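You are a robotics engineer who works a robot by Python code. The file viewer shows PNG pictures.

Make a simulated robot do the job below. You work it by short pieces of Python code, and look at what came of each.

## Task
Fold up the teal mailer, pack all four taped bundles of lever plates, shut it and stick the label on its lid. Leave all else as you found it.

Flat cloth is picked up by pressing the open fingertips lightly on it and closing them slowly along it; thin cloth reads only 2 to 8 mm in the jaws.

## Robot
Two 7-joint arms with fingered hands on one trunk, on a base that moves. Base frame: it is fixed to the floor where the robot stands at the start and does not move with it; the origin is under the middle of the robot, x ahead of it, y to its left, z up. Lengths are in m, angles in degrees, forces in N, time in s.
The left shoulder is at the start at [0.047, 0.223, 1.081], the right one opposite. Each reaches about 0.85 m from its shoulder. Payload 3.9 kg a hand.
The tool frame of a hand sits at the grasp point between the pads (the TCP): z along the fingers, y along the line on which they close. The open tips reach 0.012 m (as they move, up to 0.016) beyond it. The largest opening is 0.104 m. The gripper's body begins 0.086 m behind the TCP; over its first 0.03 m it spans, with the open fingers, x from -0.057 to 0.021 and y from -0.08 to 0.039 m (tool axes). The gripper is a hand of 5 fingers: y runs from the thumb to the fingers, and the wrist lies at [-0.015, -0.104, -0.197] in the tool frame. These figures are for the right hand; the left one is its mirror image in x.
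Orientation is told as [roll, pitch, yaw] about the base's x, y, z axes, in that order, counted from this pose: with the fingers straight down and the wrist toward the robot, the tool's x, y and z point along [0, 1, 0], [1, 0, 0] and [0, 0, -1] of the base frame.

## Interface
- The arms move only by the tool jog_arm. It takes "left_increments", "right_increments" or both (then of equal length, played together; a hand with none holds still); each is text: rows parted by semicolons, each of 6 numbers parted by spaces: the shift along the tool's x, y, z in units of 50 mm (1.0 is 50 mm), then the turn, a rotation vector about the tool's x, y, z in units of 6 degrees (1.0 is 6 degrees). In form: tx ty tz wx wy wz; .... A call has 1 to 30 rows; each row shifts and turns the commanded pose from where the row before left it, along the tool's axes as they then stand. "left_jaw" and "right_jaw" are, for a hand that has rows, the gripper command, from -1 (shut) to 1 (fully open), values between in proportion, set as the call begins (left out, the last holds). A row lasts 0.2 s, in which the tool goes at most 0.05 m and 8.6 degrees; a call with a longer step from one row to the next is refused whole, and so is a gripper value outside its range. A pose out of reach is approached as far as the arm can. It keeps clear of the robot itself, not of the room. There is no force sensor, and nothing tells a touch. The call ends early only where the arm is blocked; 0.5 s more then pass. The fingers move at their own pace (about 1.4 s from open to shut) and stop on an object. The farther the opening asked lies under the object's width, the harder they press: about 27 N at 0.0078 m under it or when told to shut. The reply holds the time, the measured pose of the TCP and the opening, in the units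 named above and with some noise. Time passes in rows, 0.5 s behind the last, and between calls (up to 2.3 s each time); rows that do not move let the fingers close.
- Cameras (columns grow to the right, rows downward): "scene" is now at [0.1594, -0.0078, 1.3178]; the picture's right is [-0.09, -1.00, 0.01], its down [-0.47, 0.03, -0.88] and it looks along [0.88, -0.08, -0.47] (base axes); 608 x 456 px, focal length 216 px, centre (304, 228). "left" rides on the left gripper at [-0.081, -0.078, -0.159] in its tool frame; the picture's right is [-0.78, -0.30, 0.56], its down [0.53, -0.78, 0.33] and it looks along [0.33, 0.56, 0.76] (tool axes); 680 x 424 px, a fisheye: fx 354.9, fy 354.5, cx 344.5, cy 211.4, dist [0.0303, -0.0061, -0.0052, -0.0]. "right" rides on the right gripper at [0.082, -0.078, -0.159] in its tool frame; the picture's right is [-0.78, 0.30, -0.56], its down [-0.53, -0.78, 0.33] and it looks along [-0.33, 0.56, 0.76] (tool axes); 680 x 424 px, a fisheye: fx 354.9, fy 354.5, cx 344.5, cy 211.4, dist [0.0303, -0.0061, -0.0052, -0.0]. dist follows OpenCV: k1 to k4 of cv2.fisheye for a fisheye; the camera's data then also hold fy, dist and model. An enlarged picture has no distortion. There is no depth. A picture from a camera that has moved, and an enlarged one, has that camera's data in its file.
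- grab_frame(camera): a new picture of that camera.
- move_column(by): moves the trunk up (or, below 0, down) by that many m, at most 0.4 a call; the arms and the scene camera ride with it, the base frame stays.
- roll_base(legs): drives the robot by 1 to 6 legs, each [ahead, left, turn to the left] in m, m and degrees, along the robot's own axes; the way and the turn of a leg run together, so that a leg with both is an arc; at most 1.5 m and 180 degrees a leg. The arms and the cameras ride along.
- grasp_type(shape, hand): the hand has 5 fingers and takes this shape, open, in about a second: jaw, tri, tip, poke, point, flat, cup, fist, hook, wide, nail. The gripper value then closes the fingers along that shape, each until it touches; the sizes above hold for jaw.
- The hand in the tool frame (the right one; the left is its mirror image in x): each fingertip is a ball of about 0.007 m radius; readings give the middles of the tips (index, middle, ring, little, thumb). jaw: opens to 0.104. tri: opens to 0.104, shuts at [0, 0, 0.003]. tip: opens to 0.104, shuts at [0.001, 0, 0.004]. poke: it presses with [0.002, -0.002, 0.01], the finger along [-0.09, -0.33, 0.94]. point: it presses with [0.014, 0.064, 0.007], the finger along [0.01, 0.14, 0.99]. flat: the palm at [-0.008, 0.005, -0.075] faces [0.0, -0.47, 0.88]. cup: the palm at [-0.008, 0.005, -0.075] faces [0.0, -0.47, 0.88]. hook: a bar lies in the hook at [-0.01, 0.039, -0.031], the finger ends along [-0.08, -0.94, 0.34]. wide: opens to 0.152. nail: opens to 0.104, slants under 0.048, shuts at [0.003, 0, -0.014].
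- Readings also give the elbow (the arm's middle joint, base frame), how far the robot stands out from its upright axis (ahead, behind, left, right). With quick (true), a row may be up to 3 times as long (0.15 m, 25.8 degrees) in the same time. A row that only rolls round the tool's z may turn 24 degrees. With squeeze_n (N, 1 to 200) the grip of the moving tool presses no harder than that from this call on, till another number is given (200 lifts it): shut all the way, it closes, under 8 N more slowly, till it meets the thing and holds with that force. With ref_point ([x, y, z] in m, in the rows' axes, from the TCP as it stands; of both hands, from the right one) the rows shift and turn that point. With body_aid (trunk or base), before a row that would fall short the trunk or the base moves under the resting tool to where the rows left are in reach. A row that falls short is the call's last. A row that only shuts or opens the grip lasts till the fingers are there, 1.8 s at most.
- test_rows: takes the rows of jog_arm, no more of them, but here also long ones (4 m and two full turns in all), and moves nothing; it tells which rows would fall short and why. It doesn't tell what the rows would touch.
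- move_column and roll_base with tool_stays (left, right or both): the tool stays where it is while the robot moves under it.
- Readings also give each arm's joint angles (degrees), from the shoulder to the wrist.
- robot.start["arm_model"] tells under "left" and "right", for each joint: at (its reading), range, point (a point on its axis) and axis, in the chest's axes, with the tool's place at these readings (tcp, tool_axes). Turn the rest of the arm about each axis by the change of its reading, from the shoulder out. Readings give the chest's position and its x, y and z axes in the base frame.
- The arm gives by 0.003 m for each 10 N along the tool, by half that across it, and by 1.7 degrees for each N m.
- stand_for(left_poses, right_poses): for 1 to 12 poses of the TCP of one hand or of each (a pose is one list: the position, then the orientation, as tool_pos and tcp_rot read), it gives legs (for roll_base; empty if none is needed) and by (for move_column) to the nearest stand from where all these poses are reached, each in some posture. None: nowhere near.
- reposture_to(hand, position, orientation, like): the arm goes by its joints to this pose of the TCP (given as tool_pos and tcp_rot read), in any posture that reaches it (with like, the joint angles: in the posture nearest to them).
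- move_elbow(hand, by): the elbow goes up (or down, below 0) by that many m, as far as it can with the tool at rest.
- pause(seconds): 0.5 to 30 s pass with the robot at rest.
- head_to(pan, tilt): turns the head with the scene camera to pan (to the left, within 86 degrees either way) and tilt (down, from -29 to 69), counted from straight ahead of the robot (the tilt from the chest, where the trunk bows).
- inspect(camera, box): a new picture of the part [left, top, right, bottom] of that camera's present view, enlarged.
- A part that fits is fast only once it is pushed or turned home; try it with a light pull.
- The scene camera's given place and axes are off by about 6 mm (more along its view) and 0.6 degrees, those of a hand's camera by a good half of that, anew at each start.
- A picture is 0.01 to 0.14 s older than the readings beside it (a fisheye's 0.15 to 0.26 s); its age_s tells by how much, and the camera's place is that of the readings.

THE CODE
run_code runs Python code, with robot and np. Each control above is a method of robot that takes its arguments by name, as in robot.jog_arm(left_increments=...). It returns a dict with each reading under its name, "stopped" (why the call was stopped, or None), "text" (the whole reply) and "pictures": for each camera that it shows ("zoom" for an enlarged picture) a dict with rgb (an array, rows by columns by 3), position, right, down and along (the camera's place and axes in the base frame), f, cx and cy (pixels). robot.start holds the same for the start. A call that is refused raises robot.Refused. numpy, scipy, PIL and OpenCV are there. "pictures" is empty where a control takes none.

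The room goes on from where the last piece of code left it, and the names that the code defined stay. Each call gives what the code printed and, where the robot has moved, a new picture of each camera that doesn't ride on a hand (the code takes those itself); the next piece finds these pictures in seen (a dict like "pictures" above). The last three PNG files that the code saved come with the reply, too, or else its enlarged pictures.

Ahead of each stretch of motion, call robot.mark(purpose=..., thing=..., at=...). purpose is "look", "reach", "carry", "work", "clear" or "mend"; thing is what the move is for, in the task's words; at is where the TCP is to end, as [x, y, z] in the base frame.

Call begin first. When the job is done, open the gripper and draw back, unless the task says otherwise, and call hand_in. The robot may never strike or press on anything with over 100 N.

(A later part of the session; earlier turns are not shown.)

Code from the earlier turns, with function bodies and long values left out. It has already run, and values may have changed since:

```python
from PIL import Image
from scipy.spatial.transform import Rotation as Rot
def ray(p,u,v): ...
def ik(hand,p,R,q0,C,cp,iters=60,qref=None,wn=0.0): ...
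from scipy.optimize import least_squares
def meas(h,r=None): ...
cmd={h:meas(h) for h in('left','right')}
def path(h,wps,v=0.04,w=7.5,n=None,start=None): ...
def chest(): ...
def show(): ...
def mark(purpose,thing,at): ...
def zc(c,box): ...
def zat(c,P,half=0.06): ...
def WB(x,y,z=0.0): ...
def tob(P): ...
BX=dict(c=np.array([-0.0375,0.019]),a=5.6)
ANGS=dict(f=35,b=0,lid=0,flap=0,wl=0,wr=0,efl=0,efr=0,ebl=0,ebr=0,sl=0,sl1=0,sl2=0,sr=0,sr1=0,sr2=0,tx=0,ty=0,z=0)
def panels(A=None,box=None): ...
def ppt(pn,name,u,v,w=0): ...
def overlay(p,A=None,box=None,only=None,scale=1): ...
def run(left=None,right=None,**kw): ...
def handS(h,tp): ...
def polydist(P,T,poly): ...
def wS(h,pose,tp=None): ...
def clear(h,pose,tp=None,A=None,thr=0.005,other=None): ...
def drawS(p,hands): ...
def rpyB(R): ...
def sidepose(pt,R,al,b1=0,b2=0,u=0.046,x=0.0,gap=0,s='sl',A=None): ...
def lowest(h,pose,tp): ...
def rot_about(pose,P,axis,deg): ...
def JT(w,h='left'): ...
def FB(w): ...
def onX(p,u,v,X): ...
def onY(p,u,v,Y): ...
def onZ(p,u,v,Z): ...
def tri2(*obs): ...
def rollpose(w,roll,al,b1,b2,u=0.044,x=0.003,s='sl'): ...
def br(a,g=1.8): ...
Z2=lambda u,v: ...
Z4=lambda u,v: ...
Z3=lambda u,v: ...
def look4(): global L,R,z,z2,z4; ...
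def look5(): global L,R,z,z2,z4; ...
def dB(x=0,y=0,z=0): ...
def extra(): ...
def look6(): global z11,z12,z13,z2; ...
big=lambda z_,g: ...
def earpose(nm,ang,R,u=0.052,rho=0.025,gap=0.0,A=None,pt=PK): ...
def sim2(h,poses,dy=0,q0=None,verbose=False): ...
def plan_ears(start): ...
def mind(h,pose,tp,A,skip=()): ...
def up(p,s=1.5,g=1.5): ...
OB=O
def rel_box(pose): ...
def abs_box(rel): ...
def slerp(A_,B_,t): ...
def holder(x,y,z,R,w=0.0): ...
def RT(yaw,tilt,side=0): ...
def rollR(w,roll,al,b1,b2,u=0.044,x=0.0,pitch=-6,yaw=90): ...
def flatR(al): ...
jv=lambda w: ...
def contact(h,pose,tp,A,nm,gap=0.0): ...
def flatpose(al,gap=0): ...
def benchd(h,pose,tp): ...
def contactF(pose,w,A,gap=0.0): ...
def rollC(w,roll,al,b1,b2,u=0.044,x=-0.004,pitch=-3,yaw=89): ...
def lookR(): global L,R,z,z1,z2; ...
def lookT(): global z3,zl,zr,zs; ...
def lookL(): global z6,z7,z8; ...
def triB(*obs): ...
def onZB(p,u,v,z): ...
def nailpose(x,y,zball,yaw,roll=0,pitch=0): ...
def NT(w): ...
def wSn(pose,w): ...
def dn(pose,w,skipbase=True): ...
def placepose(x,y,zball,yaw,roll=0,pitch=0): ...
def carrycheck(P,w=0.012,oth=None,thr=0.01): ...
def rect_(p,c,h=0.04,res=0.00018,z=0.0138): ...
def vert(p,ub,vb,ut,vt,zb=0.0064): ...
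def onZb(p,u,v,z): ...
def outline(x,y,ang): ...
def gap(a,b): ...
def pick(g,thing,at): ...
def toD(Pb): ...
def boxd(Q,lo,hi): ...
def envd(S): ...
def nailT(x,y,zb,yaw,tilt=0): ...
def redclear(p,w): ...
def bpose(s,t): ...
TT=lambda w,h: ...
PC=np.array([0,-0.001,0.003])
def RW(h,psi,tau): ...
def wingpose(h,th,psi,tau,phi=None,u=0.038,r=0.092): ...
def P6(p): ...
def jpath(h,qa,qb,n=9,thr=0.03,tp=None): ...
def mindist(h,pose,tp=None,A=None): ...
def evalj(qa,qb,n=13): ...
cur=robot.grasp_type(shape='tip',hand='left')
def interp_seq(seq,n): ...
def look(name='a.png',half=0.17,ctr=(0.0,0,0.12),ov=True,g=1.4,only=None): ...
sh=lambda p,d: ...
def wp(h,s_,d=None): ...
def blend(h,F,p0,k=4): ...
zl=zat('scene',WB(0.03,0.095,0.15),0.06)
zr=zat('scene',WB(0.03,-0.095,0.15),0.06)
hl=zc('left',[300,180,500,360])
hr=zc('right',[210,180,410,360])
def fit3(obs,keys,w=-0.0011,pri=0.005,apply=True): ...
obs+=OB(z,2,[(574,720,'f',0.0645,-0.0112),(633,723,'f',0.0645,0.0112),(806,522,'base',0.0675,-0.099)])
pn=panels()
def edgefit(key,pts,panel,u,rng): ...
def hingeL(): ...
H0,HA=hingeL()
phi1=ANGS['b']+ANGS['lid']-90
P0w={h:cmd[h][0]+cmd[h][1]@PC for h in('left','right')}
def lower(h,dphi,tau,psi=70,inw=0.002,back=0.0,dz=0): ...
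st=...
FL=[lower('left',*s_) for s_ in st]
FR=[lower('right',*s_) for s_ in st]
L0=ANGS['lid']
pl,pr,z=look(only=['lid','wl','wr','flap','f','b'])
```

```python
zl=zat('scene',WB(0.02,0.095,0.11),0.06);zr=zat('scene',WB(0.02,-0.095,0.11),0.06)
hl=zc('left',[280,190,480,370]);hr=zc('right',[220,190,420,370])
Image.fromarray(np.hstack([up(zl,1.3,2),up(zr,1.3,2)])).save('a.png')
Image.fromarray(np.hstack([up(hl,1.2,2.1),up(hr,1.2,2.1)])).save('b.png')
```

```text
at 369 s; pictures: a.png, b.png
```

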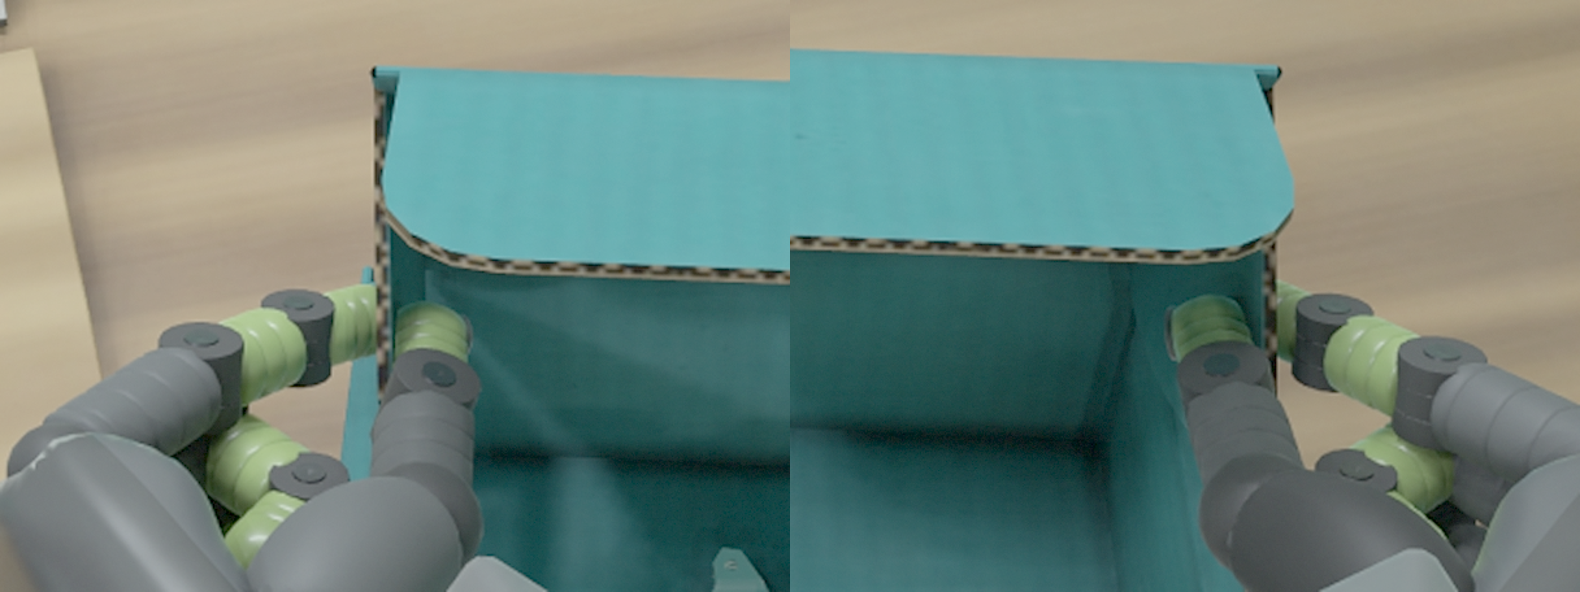

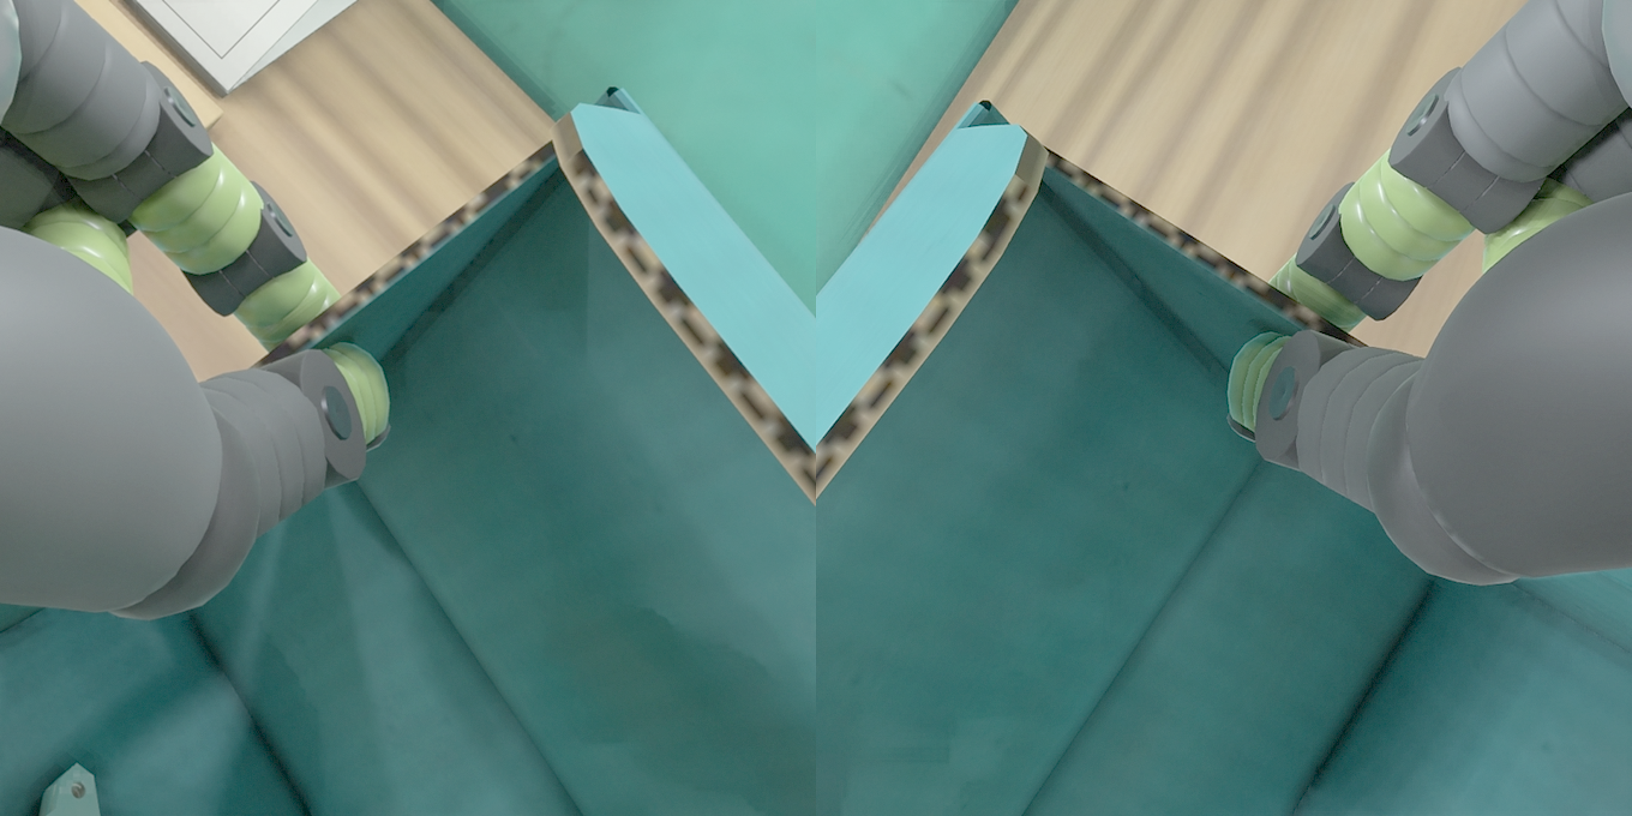

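```python
obs=OB(zl,1.3,[(375,73,'lid',0.133,0.097),(384,375,'wl',0.055,-0.108)])+OB(zr,1.3,[(1279-790,72,'lid',0.133,-0.097),(1270-790,368,'wr',0.055,0.108)])
obs+=OB(hl,1.2,[(614,93,'lid',0.133,0.097),(295,343,'wl',0.055,-0.108)])+OB(hr,1.2,[(985-816,105,'lid',0.133,-0.097),(1335-816,330,'wr',0.055,0.108)])
obs+=OB(z,1.5,[(432,534,'f',0.0645,-0.0112),(476,536,'f',0.0645,0.0112)])
fit3(obs,['lid','wl','wr'])
print(BX,edgefit('flap',[(zl,600/1.3,270/1.3),(zr,210/1.3,251/1.3),(hl,700/1.2,330/1.2),(hr,(925-816)/1.2,330/1.2)],'flap',0.0595,np.arange(35,75,0.5)))
pn=panels()
for h,nm in(('left','wl'),('right','wr')):
    m_=meas(h);T=np.linalg.inv(pn[nm][0]);print(h,[(T@np.r_[p_,1])[:3].round(4) for p_ in (np.array(cur[h+'_fingertips'])[[0,4]]@m_[1].T+m_[0])])
Image.fromarray(overlay({**z,'rgb':br(z['rgb'],1.4)},scale=2)).save('z.png')
```

```text
shift [-4.1  1.7 -0.1] {'lid': 25.692, 'wl': 95.108, 'wr': 90.551} res [4.3 1.3 4.7 1.7 1.9 5.  1.8 3.8 0.9 0.3]
{'c': array([-0.0912,  0.1233]), 'a': np.float64(-16.350688823899745)} (np.float64(7.853493791039235), np.float64(56.0), array([ 1.1,  1.6, -1.2, -1.7]))
left [array([ 0.0356, -0.0862, -0.0073]), array([ 0.0428, -0.0907,  0.0051])]
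right [array([ 0.0362,  0.0873, -0.0067]), array([0.042 , 0.0908, 0.0048])]
at 369 s; pictures: z.png
```

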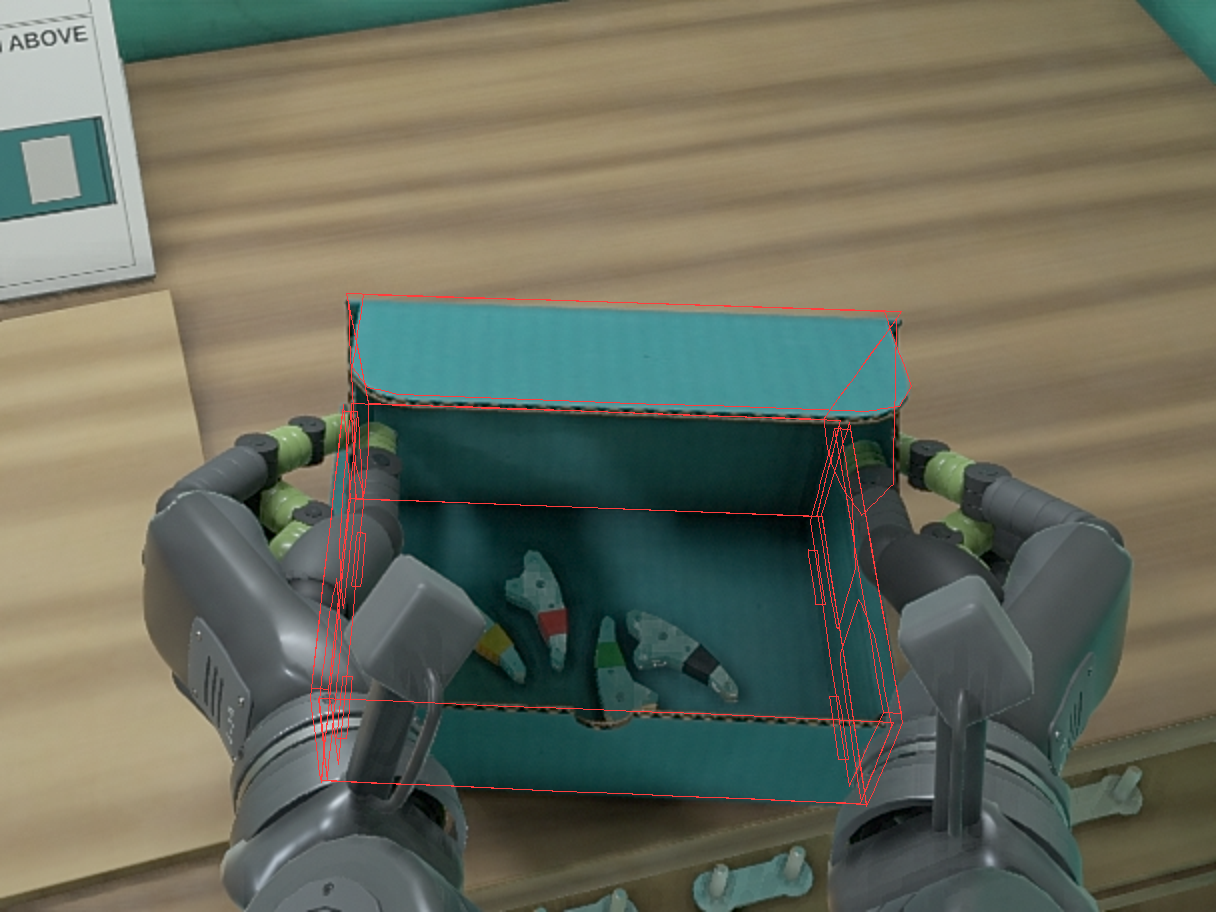

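```python
obs2=[o for i,o in enumerate(obs) if i not in(5,7)]+OB(zl,1.3,[(428,280,'lid',0,0.096)])[:0]
fit3(obs2,['lid','wl','wr','b'],pri=0.1)
print(BX,edgefit('flap',[(zl,600/1.3,270/1.3),(zr,210/1.3,251/1.3),(hl,700/1.2,330/1.2),(hr,(925-816)/1.2,330/1.2)],'flap',0.0595,np.arange(35,75,0.5)))
pn=panels()
for h,nm in(('left','wl'),('right','wr')):
    m_=meas(h);T=np.linalg.inv(pn[nm][0]);print(h,[(T@np.r_[p_,1])[:3].round(4) for p_ in (np.array(cur[h+'_fingertips'])[[0,4]]@m_[1].T+m_[0])])
Image.fromarray(np.hstack([overlay({**zl,'rgb':br(zl['rgb'],2)},only=['lid','wl','wr','flap','b','sl1','sr1'],scale=1.3),overlay({**zr,'rgb':br(zr['rgb'],2)},only=['lid','wl','wr','flap','b','sl1','sr1'],scale=1.3)])).save('a.png')
Image.fromarray(np.hstack([overlay({**hl,'rgb':br(hl['rgb'],2)},only=['lid','wl','wr','flap','b'],scale=1.2),overlay({**hr,'rgb':br(hr['rgb'],2)},only=['lid','wl','wr','flap','b'],scale=1.2)])).save('b.png')
```

```text
shift [-0.1 -0.1  0.1] {'lid': 33.918, 'wl': 94.389, 'wr': 89.293, 'b': 81.681} res [2.6 2.3 3.1 2.4 0.9 1.  0.7 0.5]
{'c': array([-0.0914,  0.1232]), 'a': np.float64(-16.28707556961605)} (np.float64(11.499406547060573), np.float64(51.0), array([ 1.5,  2.1, -1.3, -1.7]))
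left [array([ 0.0369, -0.0909, -0.007 ]), array([ 0.0438, -0.0957,  0.0054])]
right [array([ 0.0377,  0.0921, -0.0058]), array([0.0431, 0.0958, 0.0058])]
at 369 s; pictures: a.png, b.png
```

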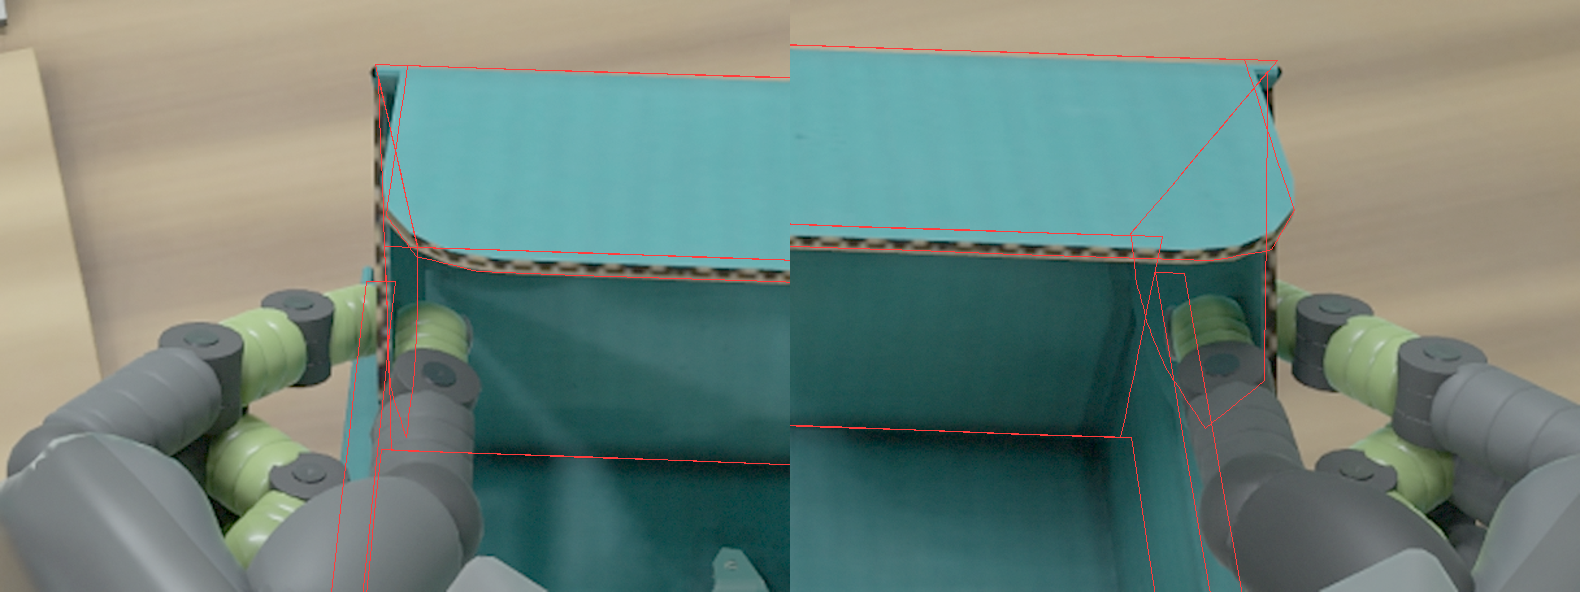

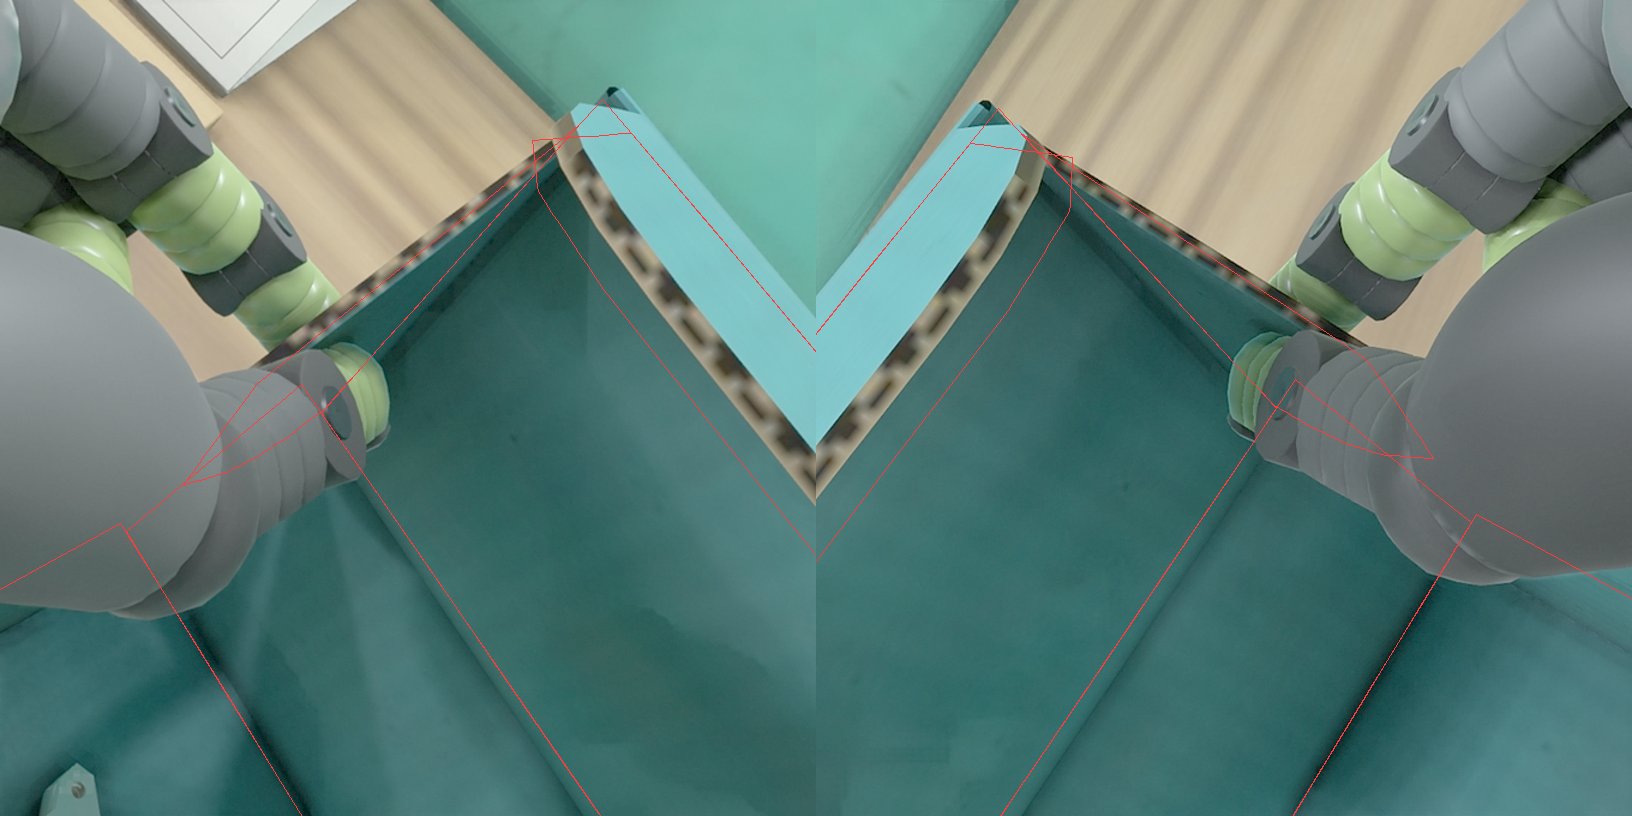

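```python
ANGS.update(b=86,lid=29,flap=53,wl=93,wr=92)
stl=[(29,18,68,0.0027,-0.0008),(34,17.8,68,0.003,-0.0005),(40,17.5,68,0.003,0),(45,17.2,68,0.003,0.0005),(48,17,68,0.003,0.001)]
str_=[(29,18,68,0.004,-0.0008),(34,17.8,68,0.0052,-0.0005),(40,17.5,68,0.0052,0),(45,17.2,68,0.005,0.0005),(48,17,68,0.005,0.001)]
FL=[lower('left',*s_) for s_ in stl];FR=[lower('right',*s_) for s_ in str_]
run(left=FL,right=FR,quiet=True)
ANGS.update(lid=51)
pl,pr,z=look(only=['lid','wl','wr','flap','f','b']);show();print(extra())
```

```text
left B [-0.0829  0.2185  0.0988] err mm [-0.8  2.2  1.6] deg 1.0 w 0.0014 q [11.0, 5.4, -58.7, 108.6, -58.5, -73.9, 145.6] elb [-0.42  0.52  0.06]
right B [-0.1353  0.0363  0.1006] err mm [-1.7 -2.8  3.4] deg 1.0 w 0.0 q [-17.2, 11.4, -22.8, 128.5, -61.6, -61.3, 142.0] elb [-0.61  0.02  0.07]
['time_s: 370.2']
at 370 s; pictures: scene, a.png, z.png
```

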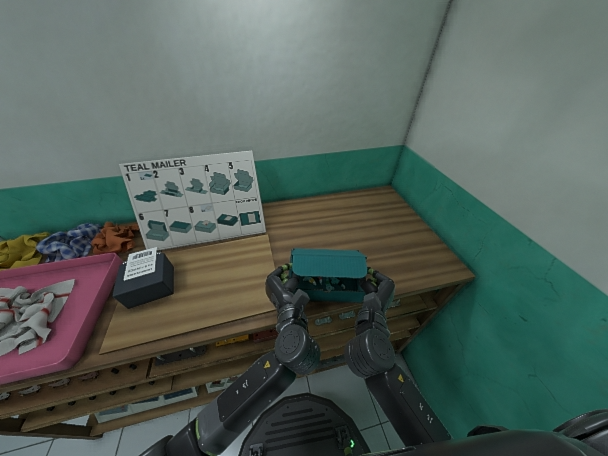

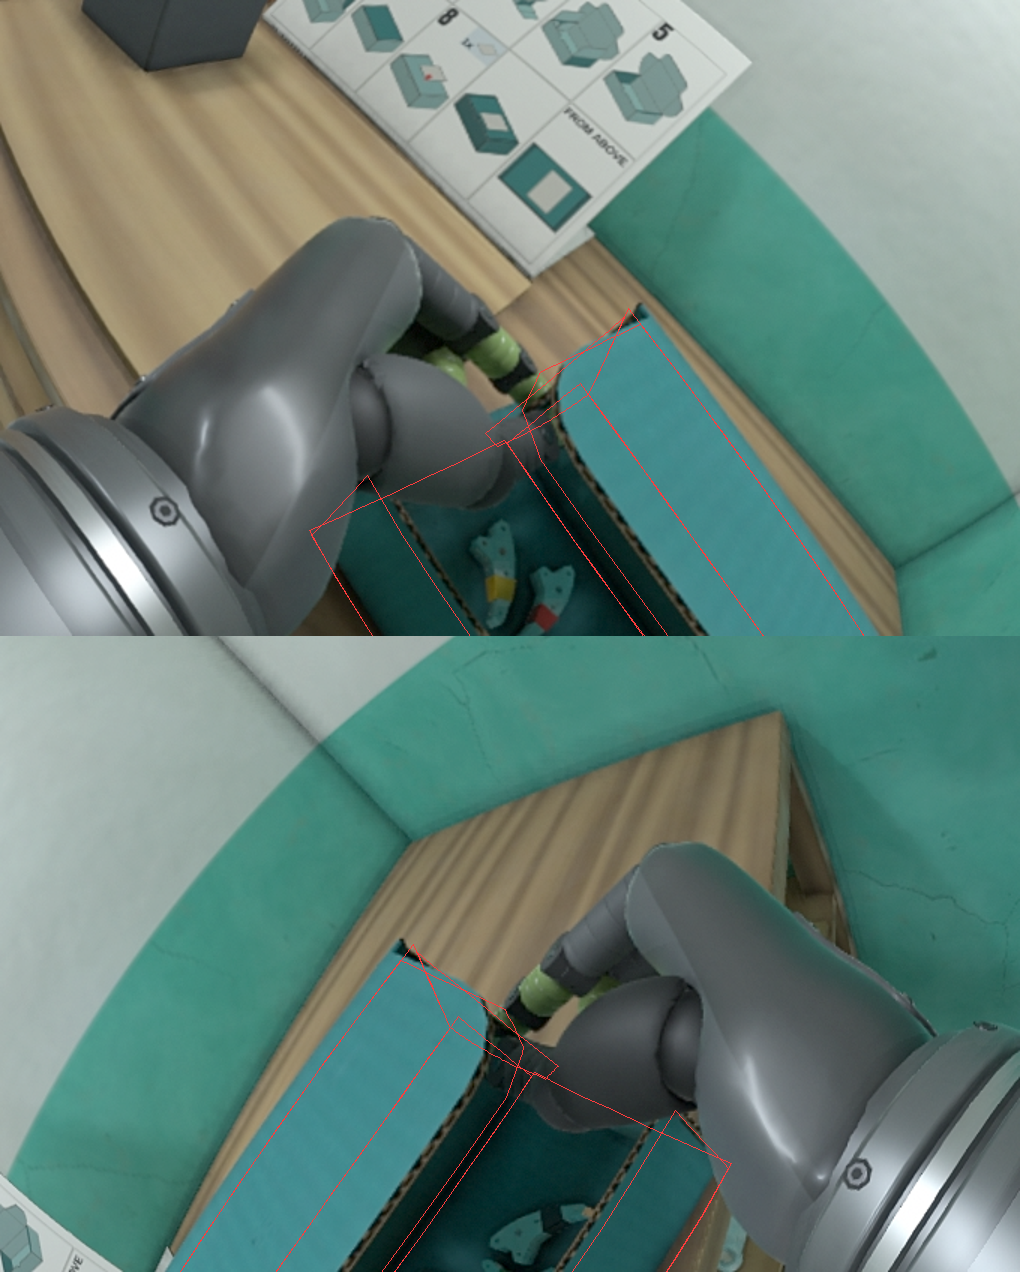

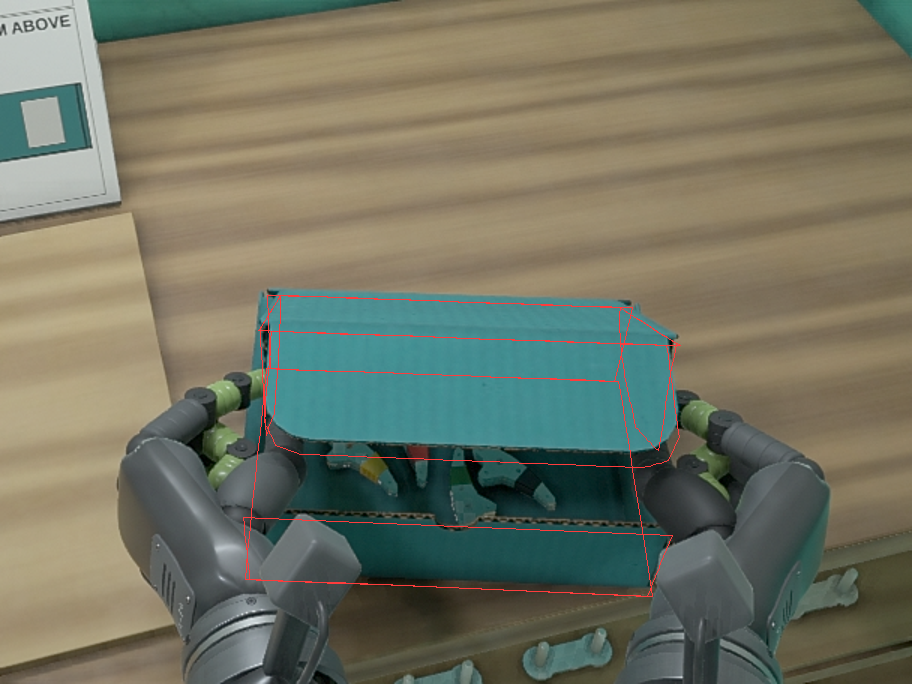

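```python
zl=zat('scene',WB(0.0,0.095,0.10),0.07);zr=zat('scene',WB(0.0,-0.095,0.10),0.07)
hl=zc('left',[280,170,480,370]);hr=zc('right',[220,170,420,370])
Image.fromarray(np.hstack([up(zl,1.3,1.8),up(zr,1.3,1.8)])).save('a.png')
Image.fromarray(np.hstack([up(hl,1.2,1.9),up(hr,1.2,1.9)])).save('b.png')
Image.fromarray(up(z,2,1.6)).save('z.png')
```

```text
at 370 s; pictures: a.png, b.png, z.png
```

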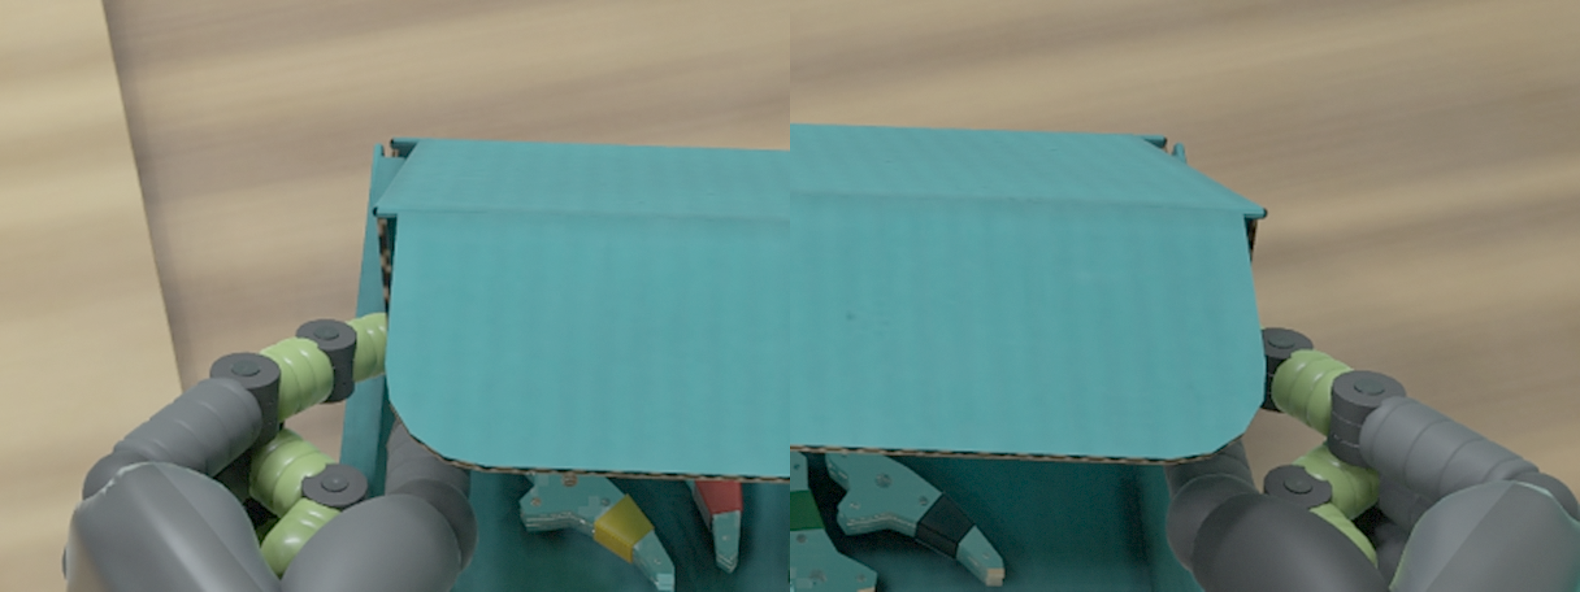

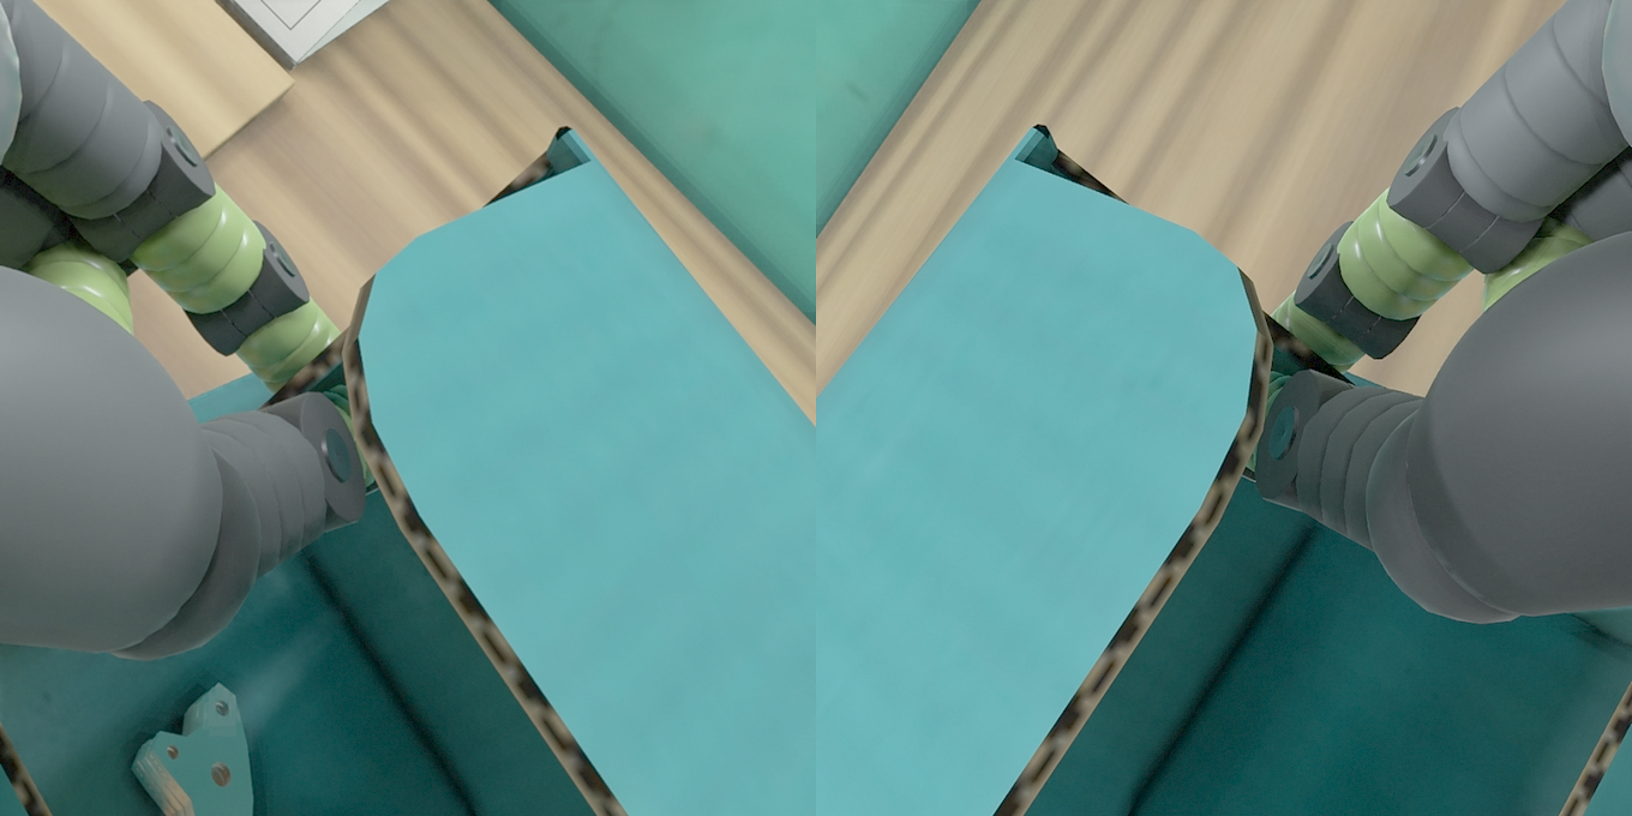

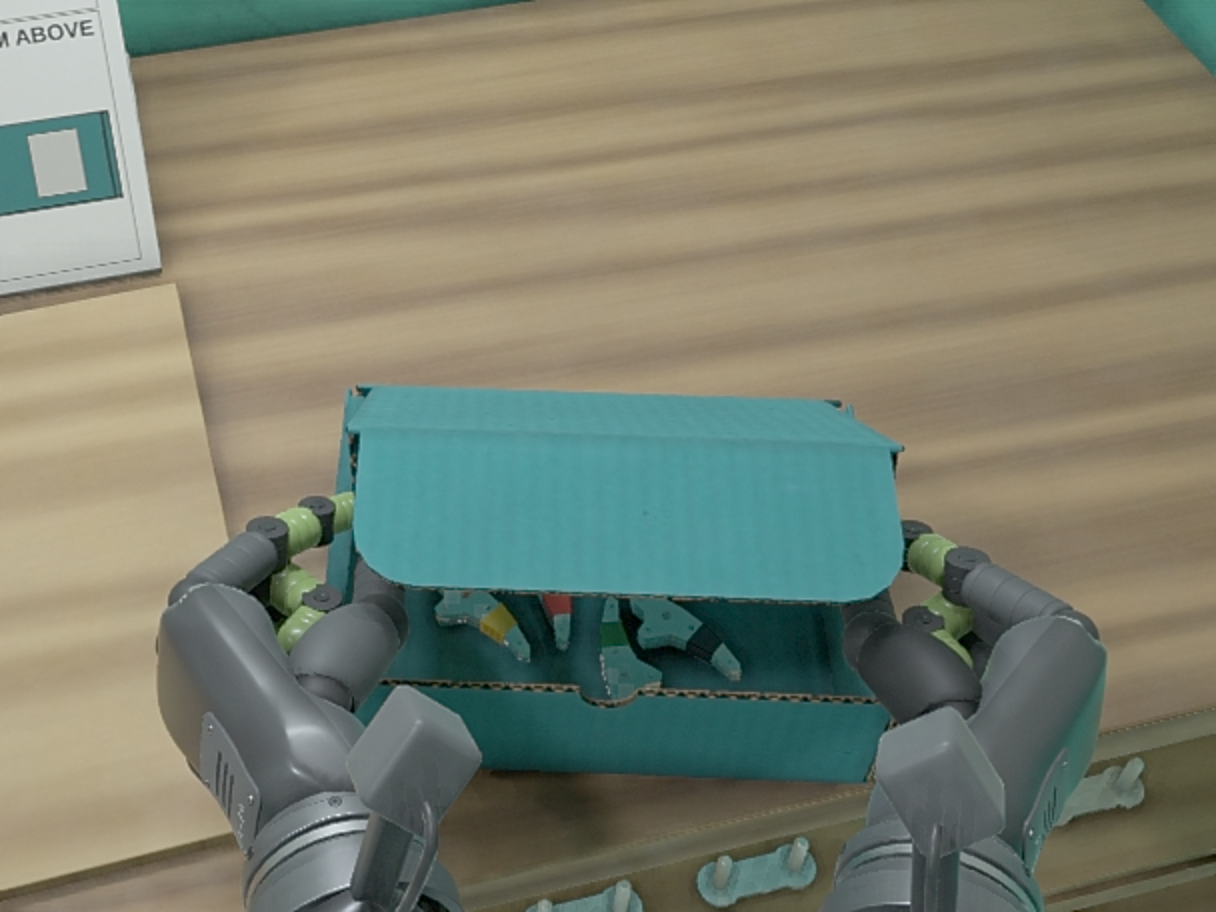

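```python
obs=OB(zl,1.3,[(376,212,'lid',0.133,0.097),(392,143,'b',0.0645,0.1045)])+OB(zr,1.3,[(1265-790,213,'lid',0.133,-0.097),(1165-790,141,'b',0.0645,-0.1045)])
obs+=OB(hl,1.2,[(564,132,'lid',0.133,0.097)])+OB(hr,1.2,[(1041-816,130,'lid',0.133,-0.097)])
obs+=OB(z,2,[(581,688,'f',0.0645,-0.0112),(640,692,'f',0.0645,0.0112),(867,782,'f',-0.002,0.1045)])
obs+=OB(zl,1.3,[(495,467,'flap',0.0595,0.072)])+OB(zr,1.3,[(1170-790,462,'flap',0.0595,-0.072)])
fit3(obs,['lid','b','flap'],pri=0.05)
print(BX,'phi',ANGS['b']+ANGS['lid']-90)
ANGS.update(wl=95,wr=95)
pn=panels()
for h,nm in(('left','wl'),('right','wr')):
    m_=meas(h);T=np.linalg.inv(pn[nm][0]);print(h,[(T@np.r_[p_,1])[:3].round(4) for p_ in (np.array(cur[h+'_fingertips'])[[0,4]]@m_[1].T+m_[0])],tob(m_[0]).round(4),tob(cmd[h][0]).round(4))
print([tob(ppt(pn,'wl',u,-r)).round(4) for u,r in[(0.012,0.005),(0.024,0.014),(0.036,0.028),(0.055,0.06),(0.055,0.108)]])
Image.fromarray(overlay({**z,'rgb':br(z['rgb'],1.4)},scale=2)).save('z.png')
```

```text
shift [ 5.8 -2.   0.4] {'lid': 48.341, 'b': 88.272, 'flap': 50.762} res [0.4 0.6 1.4 1.2 0.4 1.  0.4 0.7 2.  3.5 3.6]
{'c': array([-0.0856,  0.1212]), 'a': np.float64(-15.907442936196354)} phi 46.61334734032593
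left [array([ 0.0359, -0.0869, -0.0056]), array([ 0.0411, -0.092 ,  0.0066])] [-0.024   0.0943  0.0988] [-0.0227  0.0923  0.0972]
right [array([ 0.0355,  0.0869, -0.0062]), array([0.0404, 0.0923, 0.005 ])] [-0.0245 -0.0953  0.1006] [-0.0236 -0.0922  0.0972]
[array([0.0586, 0.096 , 0.0614]), array([0.0438, 0.0949, 0.0589]), array([0.0255, 0.0939, 0.0598]), array([-0.0108,  0.0922,  0.0681]), array([-0.0457,  0.0922,  0.101 ])]
at 370 s; pictures: z.png
```

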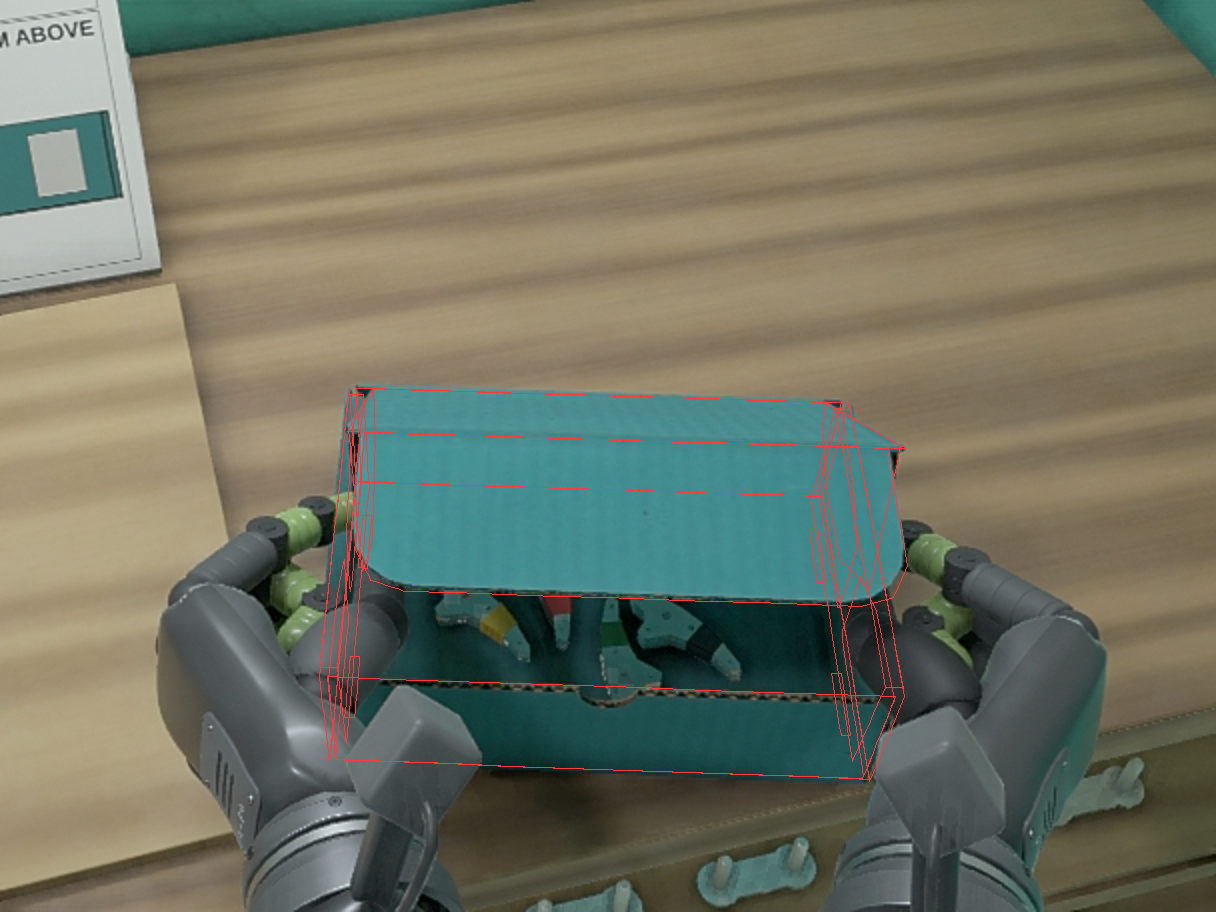

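```python
ANGS.update(wl=90,wr=90,flap=51)
TC={h:np.array(cur[h+'_fingertips']) for h in('left','right')}
for h in TC:
    TC[h]=TT(0.0,h);TC[h][1:4]=np.array([[0.0085,-0.002,-0.058],[0.025,-0.003,-0.065],[0.037,-0.006,-0.07]])*([1,1,1] if h=='left' else [-1,1,1])
def Aphi(phi,flap=None,**k):
    A={'lid':phi+90-ANGS['b'],**k}
    if flap is not None:A['flap']=flap
    return A
def touch(h,R_,panel,u,v,A,tp,gap=0.0):
    # pose such that the lowest of the index/thumb balls touches the outer face of the panel at (u,v)
    T=panels({**ANGS,**A})[panel][0];n=-T[:3,2];P=(T@np.array([u,v,-0.0022,1]))[:3]
    b=np.array(tp)[[0,4]]@R_.T;i=np.argmin(b@n)
    return (P+n*(0.007+gap)-b[i],R_)
def others(h,pose,tp,A,skip=('i3','t3')):
    P,r,N=wS(h,pose,tp);m=(1,'')
    keep=np.array([n not in skip for n in N]);P=P[keep];r=r[keep];N=[n for n,k in zip(N,keep) if k]
    for k,(T,poly) in panels({**ANGS,**A}).items():
        if k.startswith('slot'):continue
        d=polydist(P,T,poly)-r
        if d.min()<m[0]:m=(d.min(),k+'-'+N[d.argmin()])
    return m
def RWr(h,psi,tau,roll):
    s=1 if h=='left' else -1
    return RW(h,psi,tau)@Rot.from_euler('z',s*roll,degrees=True).as_matrix()
C,cp=chest();u_,_,vt_=np.linalg.svd(C);C=u_@vt_
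res=[]
for psi in(-15,0,15):
  for tau in(30,45,60):
    for roll in(-40,-20,0,20,40):
        R_=RWr('left',psi,tau,roll)
        ms=[others('left',touch('left',R_,'lid',0.05,0.045,Aphi(f),TC['left']),TC['left'],Aphi(f,fl)) for f,fl in((47,51),(65,105),(90,90))]
        p_=touch('left',R_,'lid',0.05,0.045,Aphi(47),TC['left'])
        q,e,el=ik('left',p_[0],p_[1],[33,20,-29,96,58,-46,51],C,cp)
        res.append((min(m[0] for m in ms),psi,tau,roll,[('%.0f'%(m[0]*1000),m[1]) for m in ms],q.round(),round(e,4),(R_[:,1]@dB(0,0,1)).round(2)))
res.sort(key=lambda r:-r[0])
for r in res[:24]:print(r[1:])
```

```text
(-15, 60, -40, [('12', 'lid-t2'), ('17', 'lid-t2'), ('15', 'lid-i2')], array([ 52.,   1., -49.,  85.,  31., -90.,  75.]), np.float64(0.0), np.float64(-0.32))
(0, 60, -40, [('11', 'lid-t2'), ('15', 'lid-r1'), ('15', 'lid-i2')], array([ 48.,  -2., -46.,  87.,  19., -97.,  88.]), np.float64(0.0), np.float64(-0.32))
(-15, 60, -20, [('10', 'lid-t2'), ('15', 'lid-t2'), ('16', 'lid-i2')], array([ 51.,   7., -50.,  87.,  39., -76.,  59.]), np.float64(0.0), np.float64(-0.17))
(-15, 60, 0, [('9', 'lid-t2'), ('14', 'lid-t2'), ('17', 'lid-i2')], array([ 51.,  11., -51.,  86.,  51., -64.,  37.]), np.float64(0.0001), np.float64(0.0))
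(0, 60, -20, [('8', 'lid-t2'), ('14', 'lid-t2'), ('16', 'lid-i2')], array([ 47.,   4., -48.,  92.,  24., -83.,  73.]), np.float64(0.0), np.float64(-0.17))
(-15, 60, 40, [('8', 'lid-t2'), ('12', 'lid-t2'), ('15', 'lid-t2')], array([ 52.,  10., -48.,  72.,  85., -59., -24.]), np.float64(0.0001), np.float64(0.32))
(-15, 60, 20, [('8', 'lid-t2'), ('13', 'lid-t2'), ('16', 'lid-t2')], array([ 52.,  13., -51.,  81.,  68., -56.,   8.]), np.float64(0.0001), np.float64(0.17))
(15, 60, -20, [('7', 'lid-t2'), ('13', 'lid-t2'), ('16', 'lid-i2')], array([ 43.,  -1., -47.,  94.,  10., -91.,  85.]), np.float64(0.0), np.float64(-0.17))
(0, 60, 0, [('7', 'lid-t2'), ('12', 'lid-t2'), ('17', 'lid-i2')], array([ 46.,   9., -49.,  93.,  33., -69.,  55.]), np.float64(0.0), np.float64(0.0))
(-15, 45, 0, [('7', 'lid-t2'), ('11', 'lid-t2'), ('7', 'sl1-l1')], array([ 47.,  12., -46.,  82.,  65., -56.,  30.]), np.float64(0.0001), np.float64(0.0))
(-15, 45, 20, [('6', 'lid-t2'), ('10', 'lid-t2'), ('12', 'lid-t2')], array([ 46.,  12., -44.,  76.,  83., -53.,  -3.]), np.float64(0.0), np.float64(0.24))
(0, 60, 20, [('6', 'lid-t2'), ('11', 'lid-t2'), ('16', 'lid-t2')], array([ 47.,  13., -50.,  91.,  47., -56.,  32.]), np.float64(0.0001), np.float64(0.17))
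(-15, 45, 40, [('6', 'lid-t2'), ('8', 'lid-t2'), ('11', 'lid-t2')], array([ 47.,   8., -40.,  65.,  98., -60., -35.]), np.float64(0.0), np.float64(0.45))
(0, 60, 40, [('5', 'lid-t2'), ('10', 'lid-t2'), ('15', 'lid-t2')], array([ 48.,  15., -51.,  85.,  67., -49.,   1.]), np.float64(0.0), np.float64(0.32))
(-15, 45, -20, [('9', 'lid-t2'), ('13', 'lid-t2'), ('5', 'lid-r1')], array([ 47.,   9., -45.,  85.,  51., -68.,  55.]), np.float64(0.0001), np.float64(-0.24))
(15, 60, 0, [('5', 'lid-t2'), ('11', 'lid-t2'), ('17', 'lid-i2')], array([ 42.,   5., -48.,  98.,  16., -77.,  70.]), np.float64(0.0), np.float64(0.0))
(0, 45, -20, [('6', 'lid-t2'), ('10', 'lid-r1'), ('4', 'sl1-r1')], array([ 41.,   7., -43.,  93.,  33., -72.,  72.]), np.float64(0.0), np.float64(-0.24))
(0, 45, 0, [('4', 'lid-t2'), ('9', 'lid-t2'), ('8', 'sl1-l1')], array([ 40.,  12., -44.,  93.,  42., -57.,  52.]), np.float64(0.0), np.float64(0.0))
(-15, 45, -40, [('11', 'lid-t2'), ('8', 'lid-r1'), ('4', 'sl1-r1')], array([ 49.,   5., -44.,  83.,  43., -82.,  74.]), np.float64(0.0001), np.float64(-0.45))
(15, 60, 20, [('4', 'lid-t2'), ('10', 'lid-t2'), ('16', 'lid-t2')], array([ 42.,  11., -49.,  98.,  26., -62.,  52.]), np.float64(0.0), np.float64(0.17))
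(15, 60, 40, [('3', 'lid-t2'), ('9', 'lid-t2'), ('15', 'lid-t2')], array([ 43.,  15., -50.,  95.,  42., -50.,  27.]), np.float64(0.0001), np.float64(0.32))
(0, 45, 20, [('3', 'lid-t2'), ('8', 'lid-t2'), ('12', 'lid-t2')], array([ 40.,  15., -45.,  89.,  60., -45.,  23.]), np.float64(0.0), np.float64(0.24))
(0, 45, -40, [('4', 'lid-r1'), ('2', 'lid-r1'), ('4', 'sl1-r1')], array([ 43.,   2., -41.,  90.,  29., -87.,  88.]), np.float64(0.0), np.float64(-0.45))
(-15, 30, 40, [('2', 'lid-t2'), ('4', 'lid-t2'), ('5', 'lid-t2')], array([ 44.,   4., -32.,  55., 108., -65., -45.]), np.float64(0.0), np.float64(0.56))
at 370 s; pictures: none, as the robot has not moved
```

```python
RLid=RWr('left',-10,57,-10)
c0=tob(cmd['left'][0]);print(c0)
w1=(WB(c0[0]-0.012,c0[1]+0.002,c0[2]+0.003),RW('left',67,17.5))
w2=(WB(c0[0]-0.036,c0[1]+0.010,c0[2]+0.005),RW('left',62,19))
w3=(WB(c0[0]-0.043,c0[1]+0.055,c0[2]+0.012),RW('left',47,25))
P1=[cmd['left']]+path('left',[w1,w2,w3],v=[0.008,0.012,0.02])
T20=TT(0.02,'left');T20[1:4]=np.array([[0.009,-0.003,-0.053],[0.025,-0.005,-0.06],[0.036,-0.007,-0.066]])
RS=wS('right',cmd['right'])
for p_ in P1: print(tob(p_[0]).round(3),clear('left',p_,T20,thr=0.007,other=RS))
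tL=lambda phi,r=0.052,y=0.045,gap=0:touch('left',RLid,'lid',r,y,Aphi(phi),TC['left'],gap)
w4=(WB(-0.02,0.16,0.135),RWr('left',22,40,-4))
w5=(WB(0.04,0.105,0.138),RWr('left',-3,53,-9))
P2=path('left',[w4,w5,tL(46.6,gap=0.012),tL(46.6,gap=0.002)],v=[0.035,0.035,0.025,0.008],start=w3)
for p_ in P2: print(tob(p_[0]).round(3),clear('left',p_,TC['left'],thr=0.009,other=RS))
run(left=P1+P2,test=True)
```

```text
[-0.0227  0.0923  0.0972]
[-0.023  0.092  0.097] ['wl-i3 -1', 'wl-m2 7', 'sl-l2 7', 'sl-l3 7']
[-0.026  0.093  0.098] ['wl-i3 -1']
[-0.034  0.094  0.1  ] ['wl-i3 0']
[-0.046  0.097  0.101] ['wl-i3 3']
[-0.057  0.101  0.102] ['wl-i3 7']
[-0.062  0.112  0.104] []
[-0.065  0.134  0.107] []
[-0.066  0.147  0.109] []
[-0.061  0.152  0.114] []
[-0.05   0.157  0.123] []
[-0.037  0.159  0.13 ] []
[-0.023  0.16   0.135] []
[-0.007  0.156  0.136] []
[0.014 0.14  0.137] []
[0.032 0.118 0.138] []
[0.043 0.097 0.137] []
[0.05  0.068 0.13 ] []
[0.054 0.047 0.121] []
[0.052 0.046 0.115] ['lid-t3 7']
[0.048 0.046 0.112] ['lid-t3 2']
left n 20 end q [ 65.  18. -72.  89.  52. -56.  69.] maxerr 0.0001 q6min -74.0 elbow Y min 0.522 z min 0.063
every row is in reach
left fingertips at the last pose, as now bent (base frame): [[0.69, 0.186, 0.911], [0.687, 0.228, 0.959], [0.685, 0.247, 0.956], [0.684, 0.259, 0.954], [0.677, 0.186, 0.913]]
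at 370 s; pictures: scene
```

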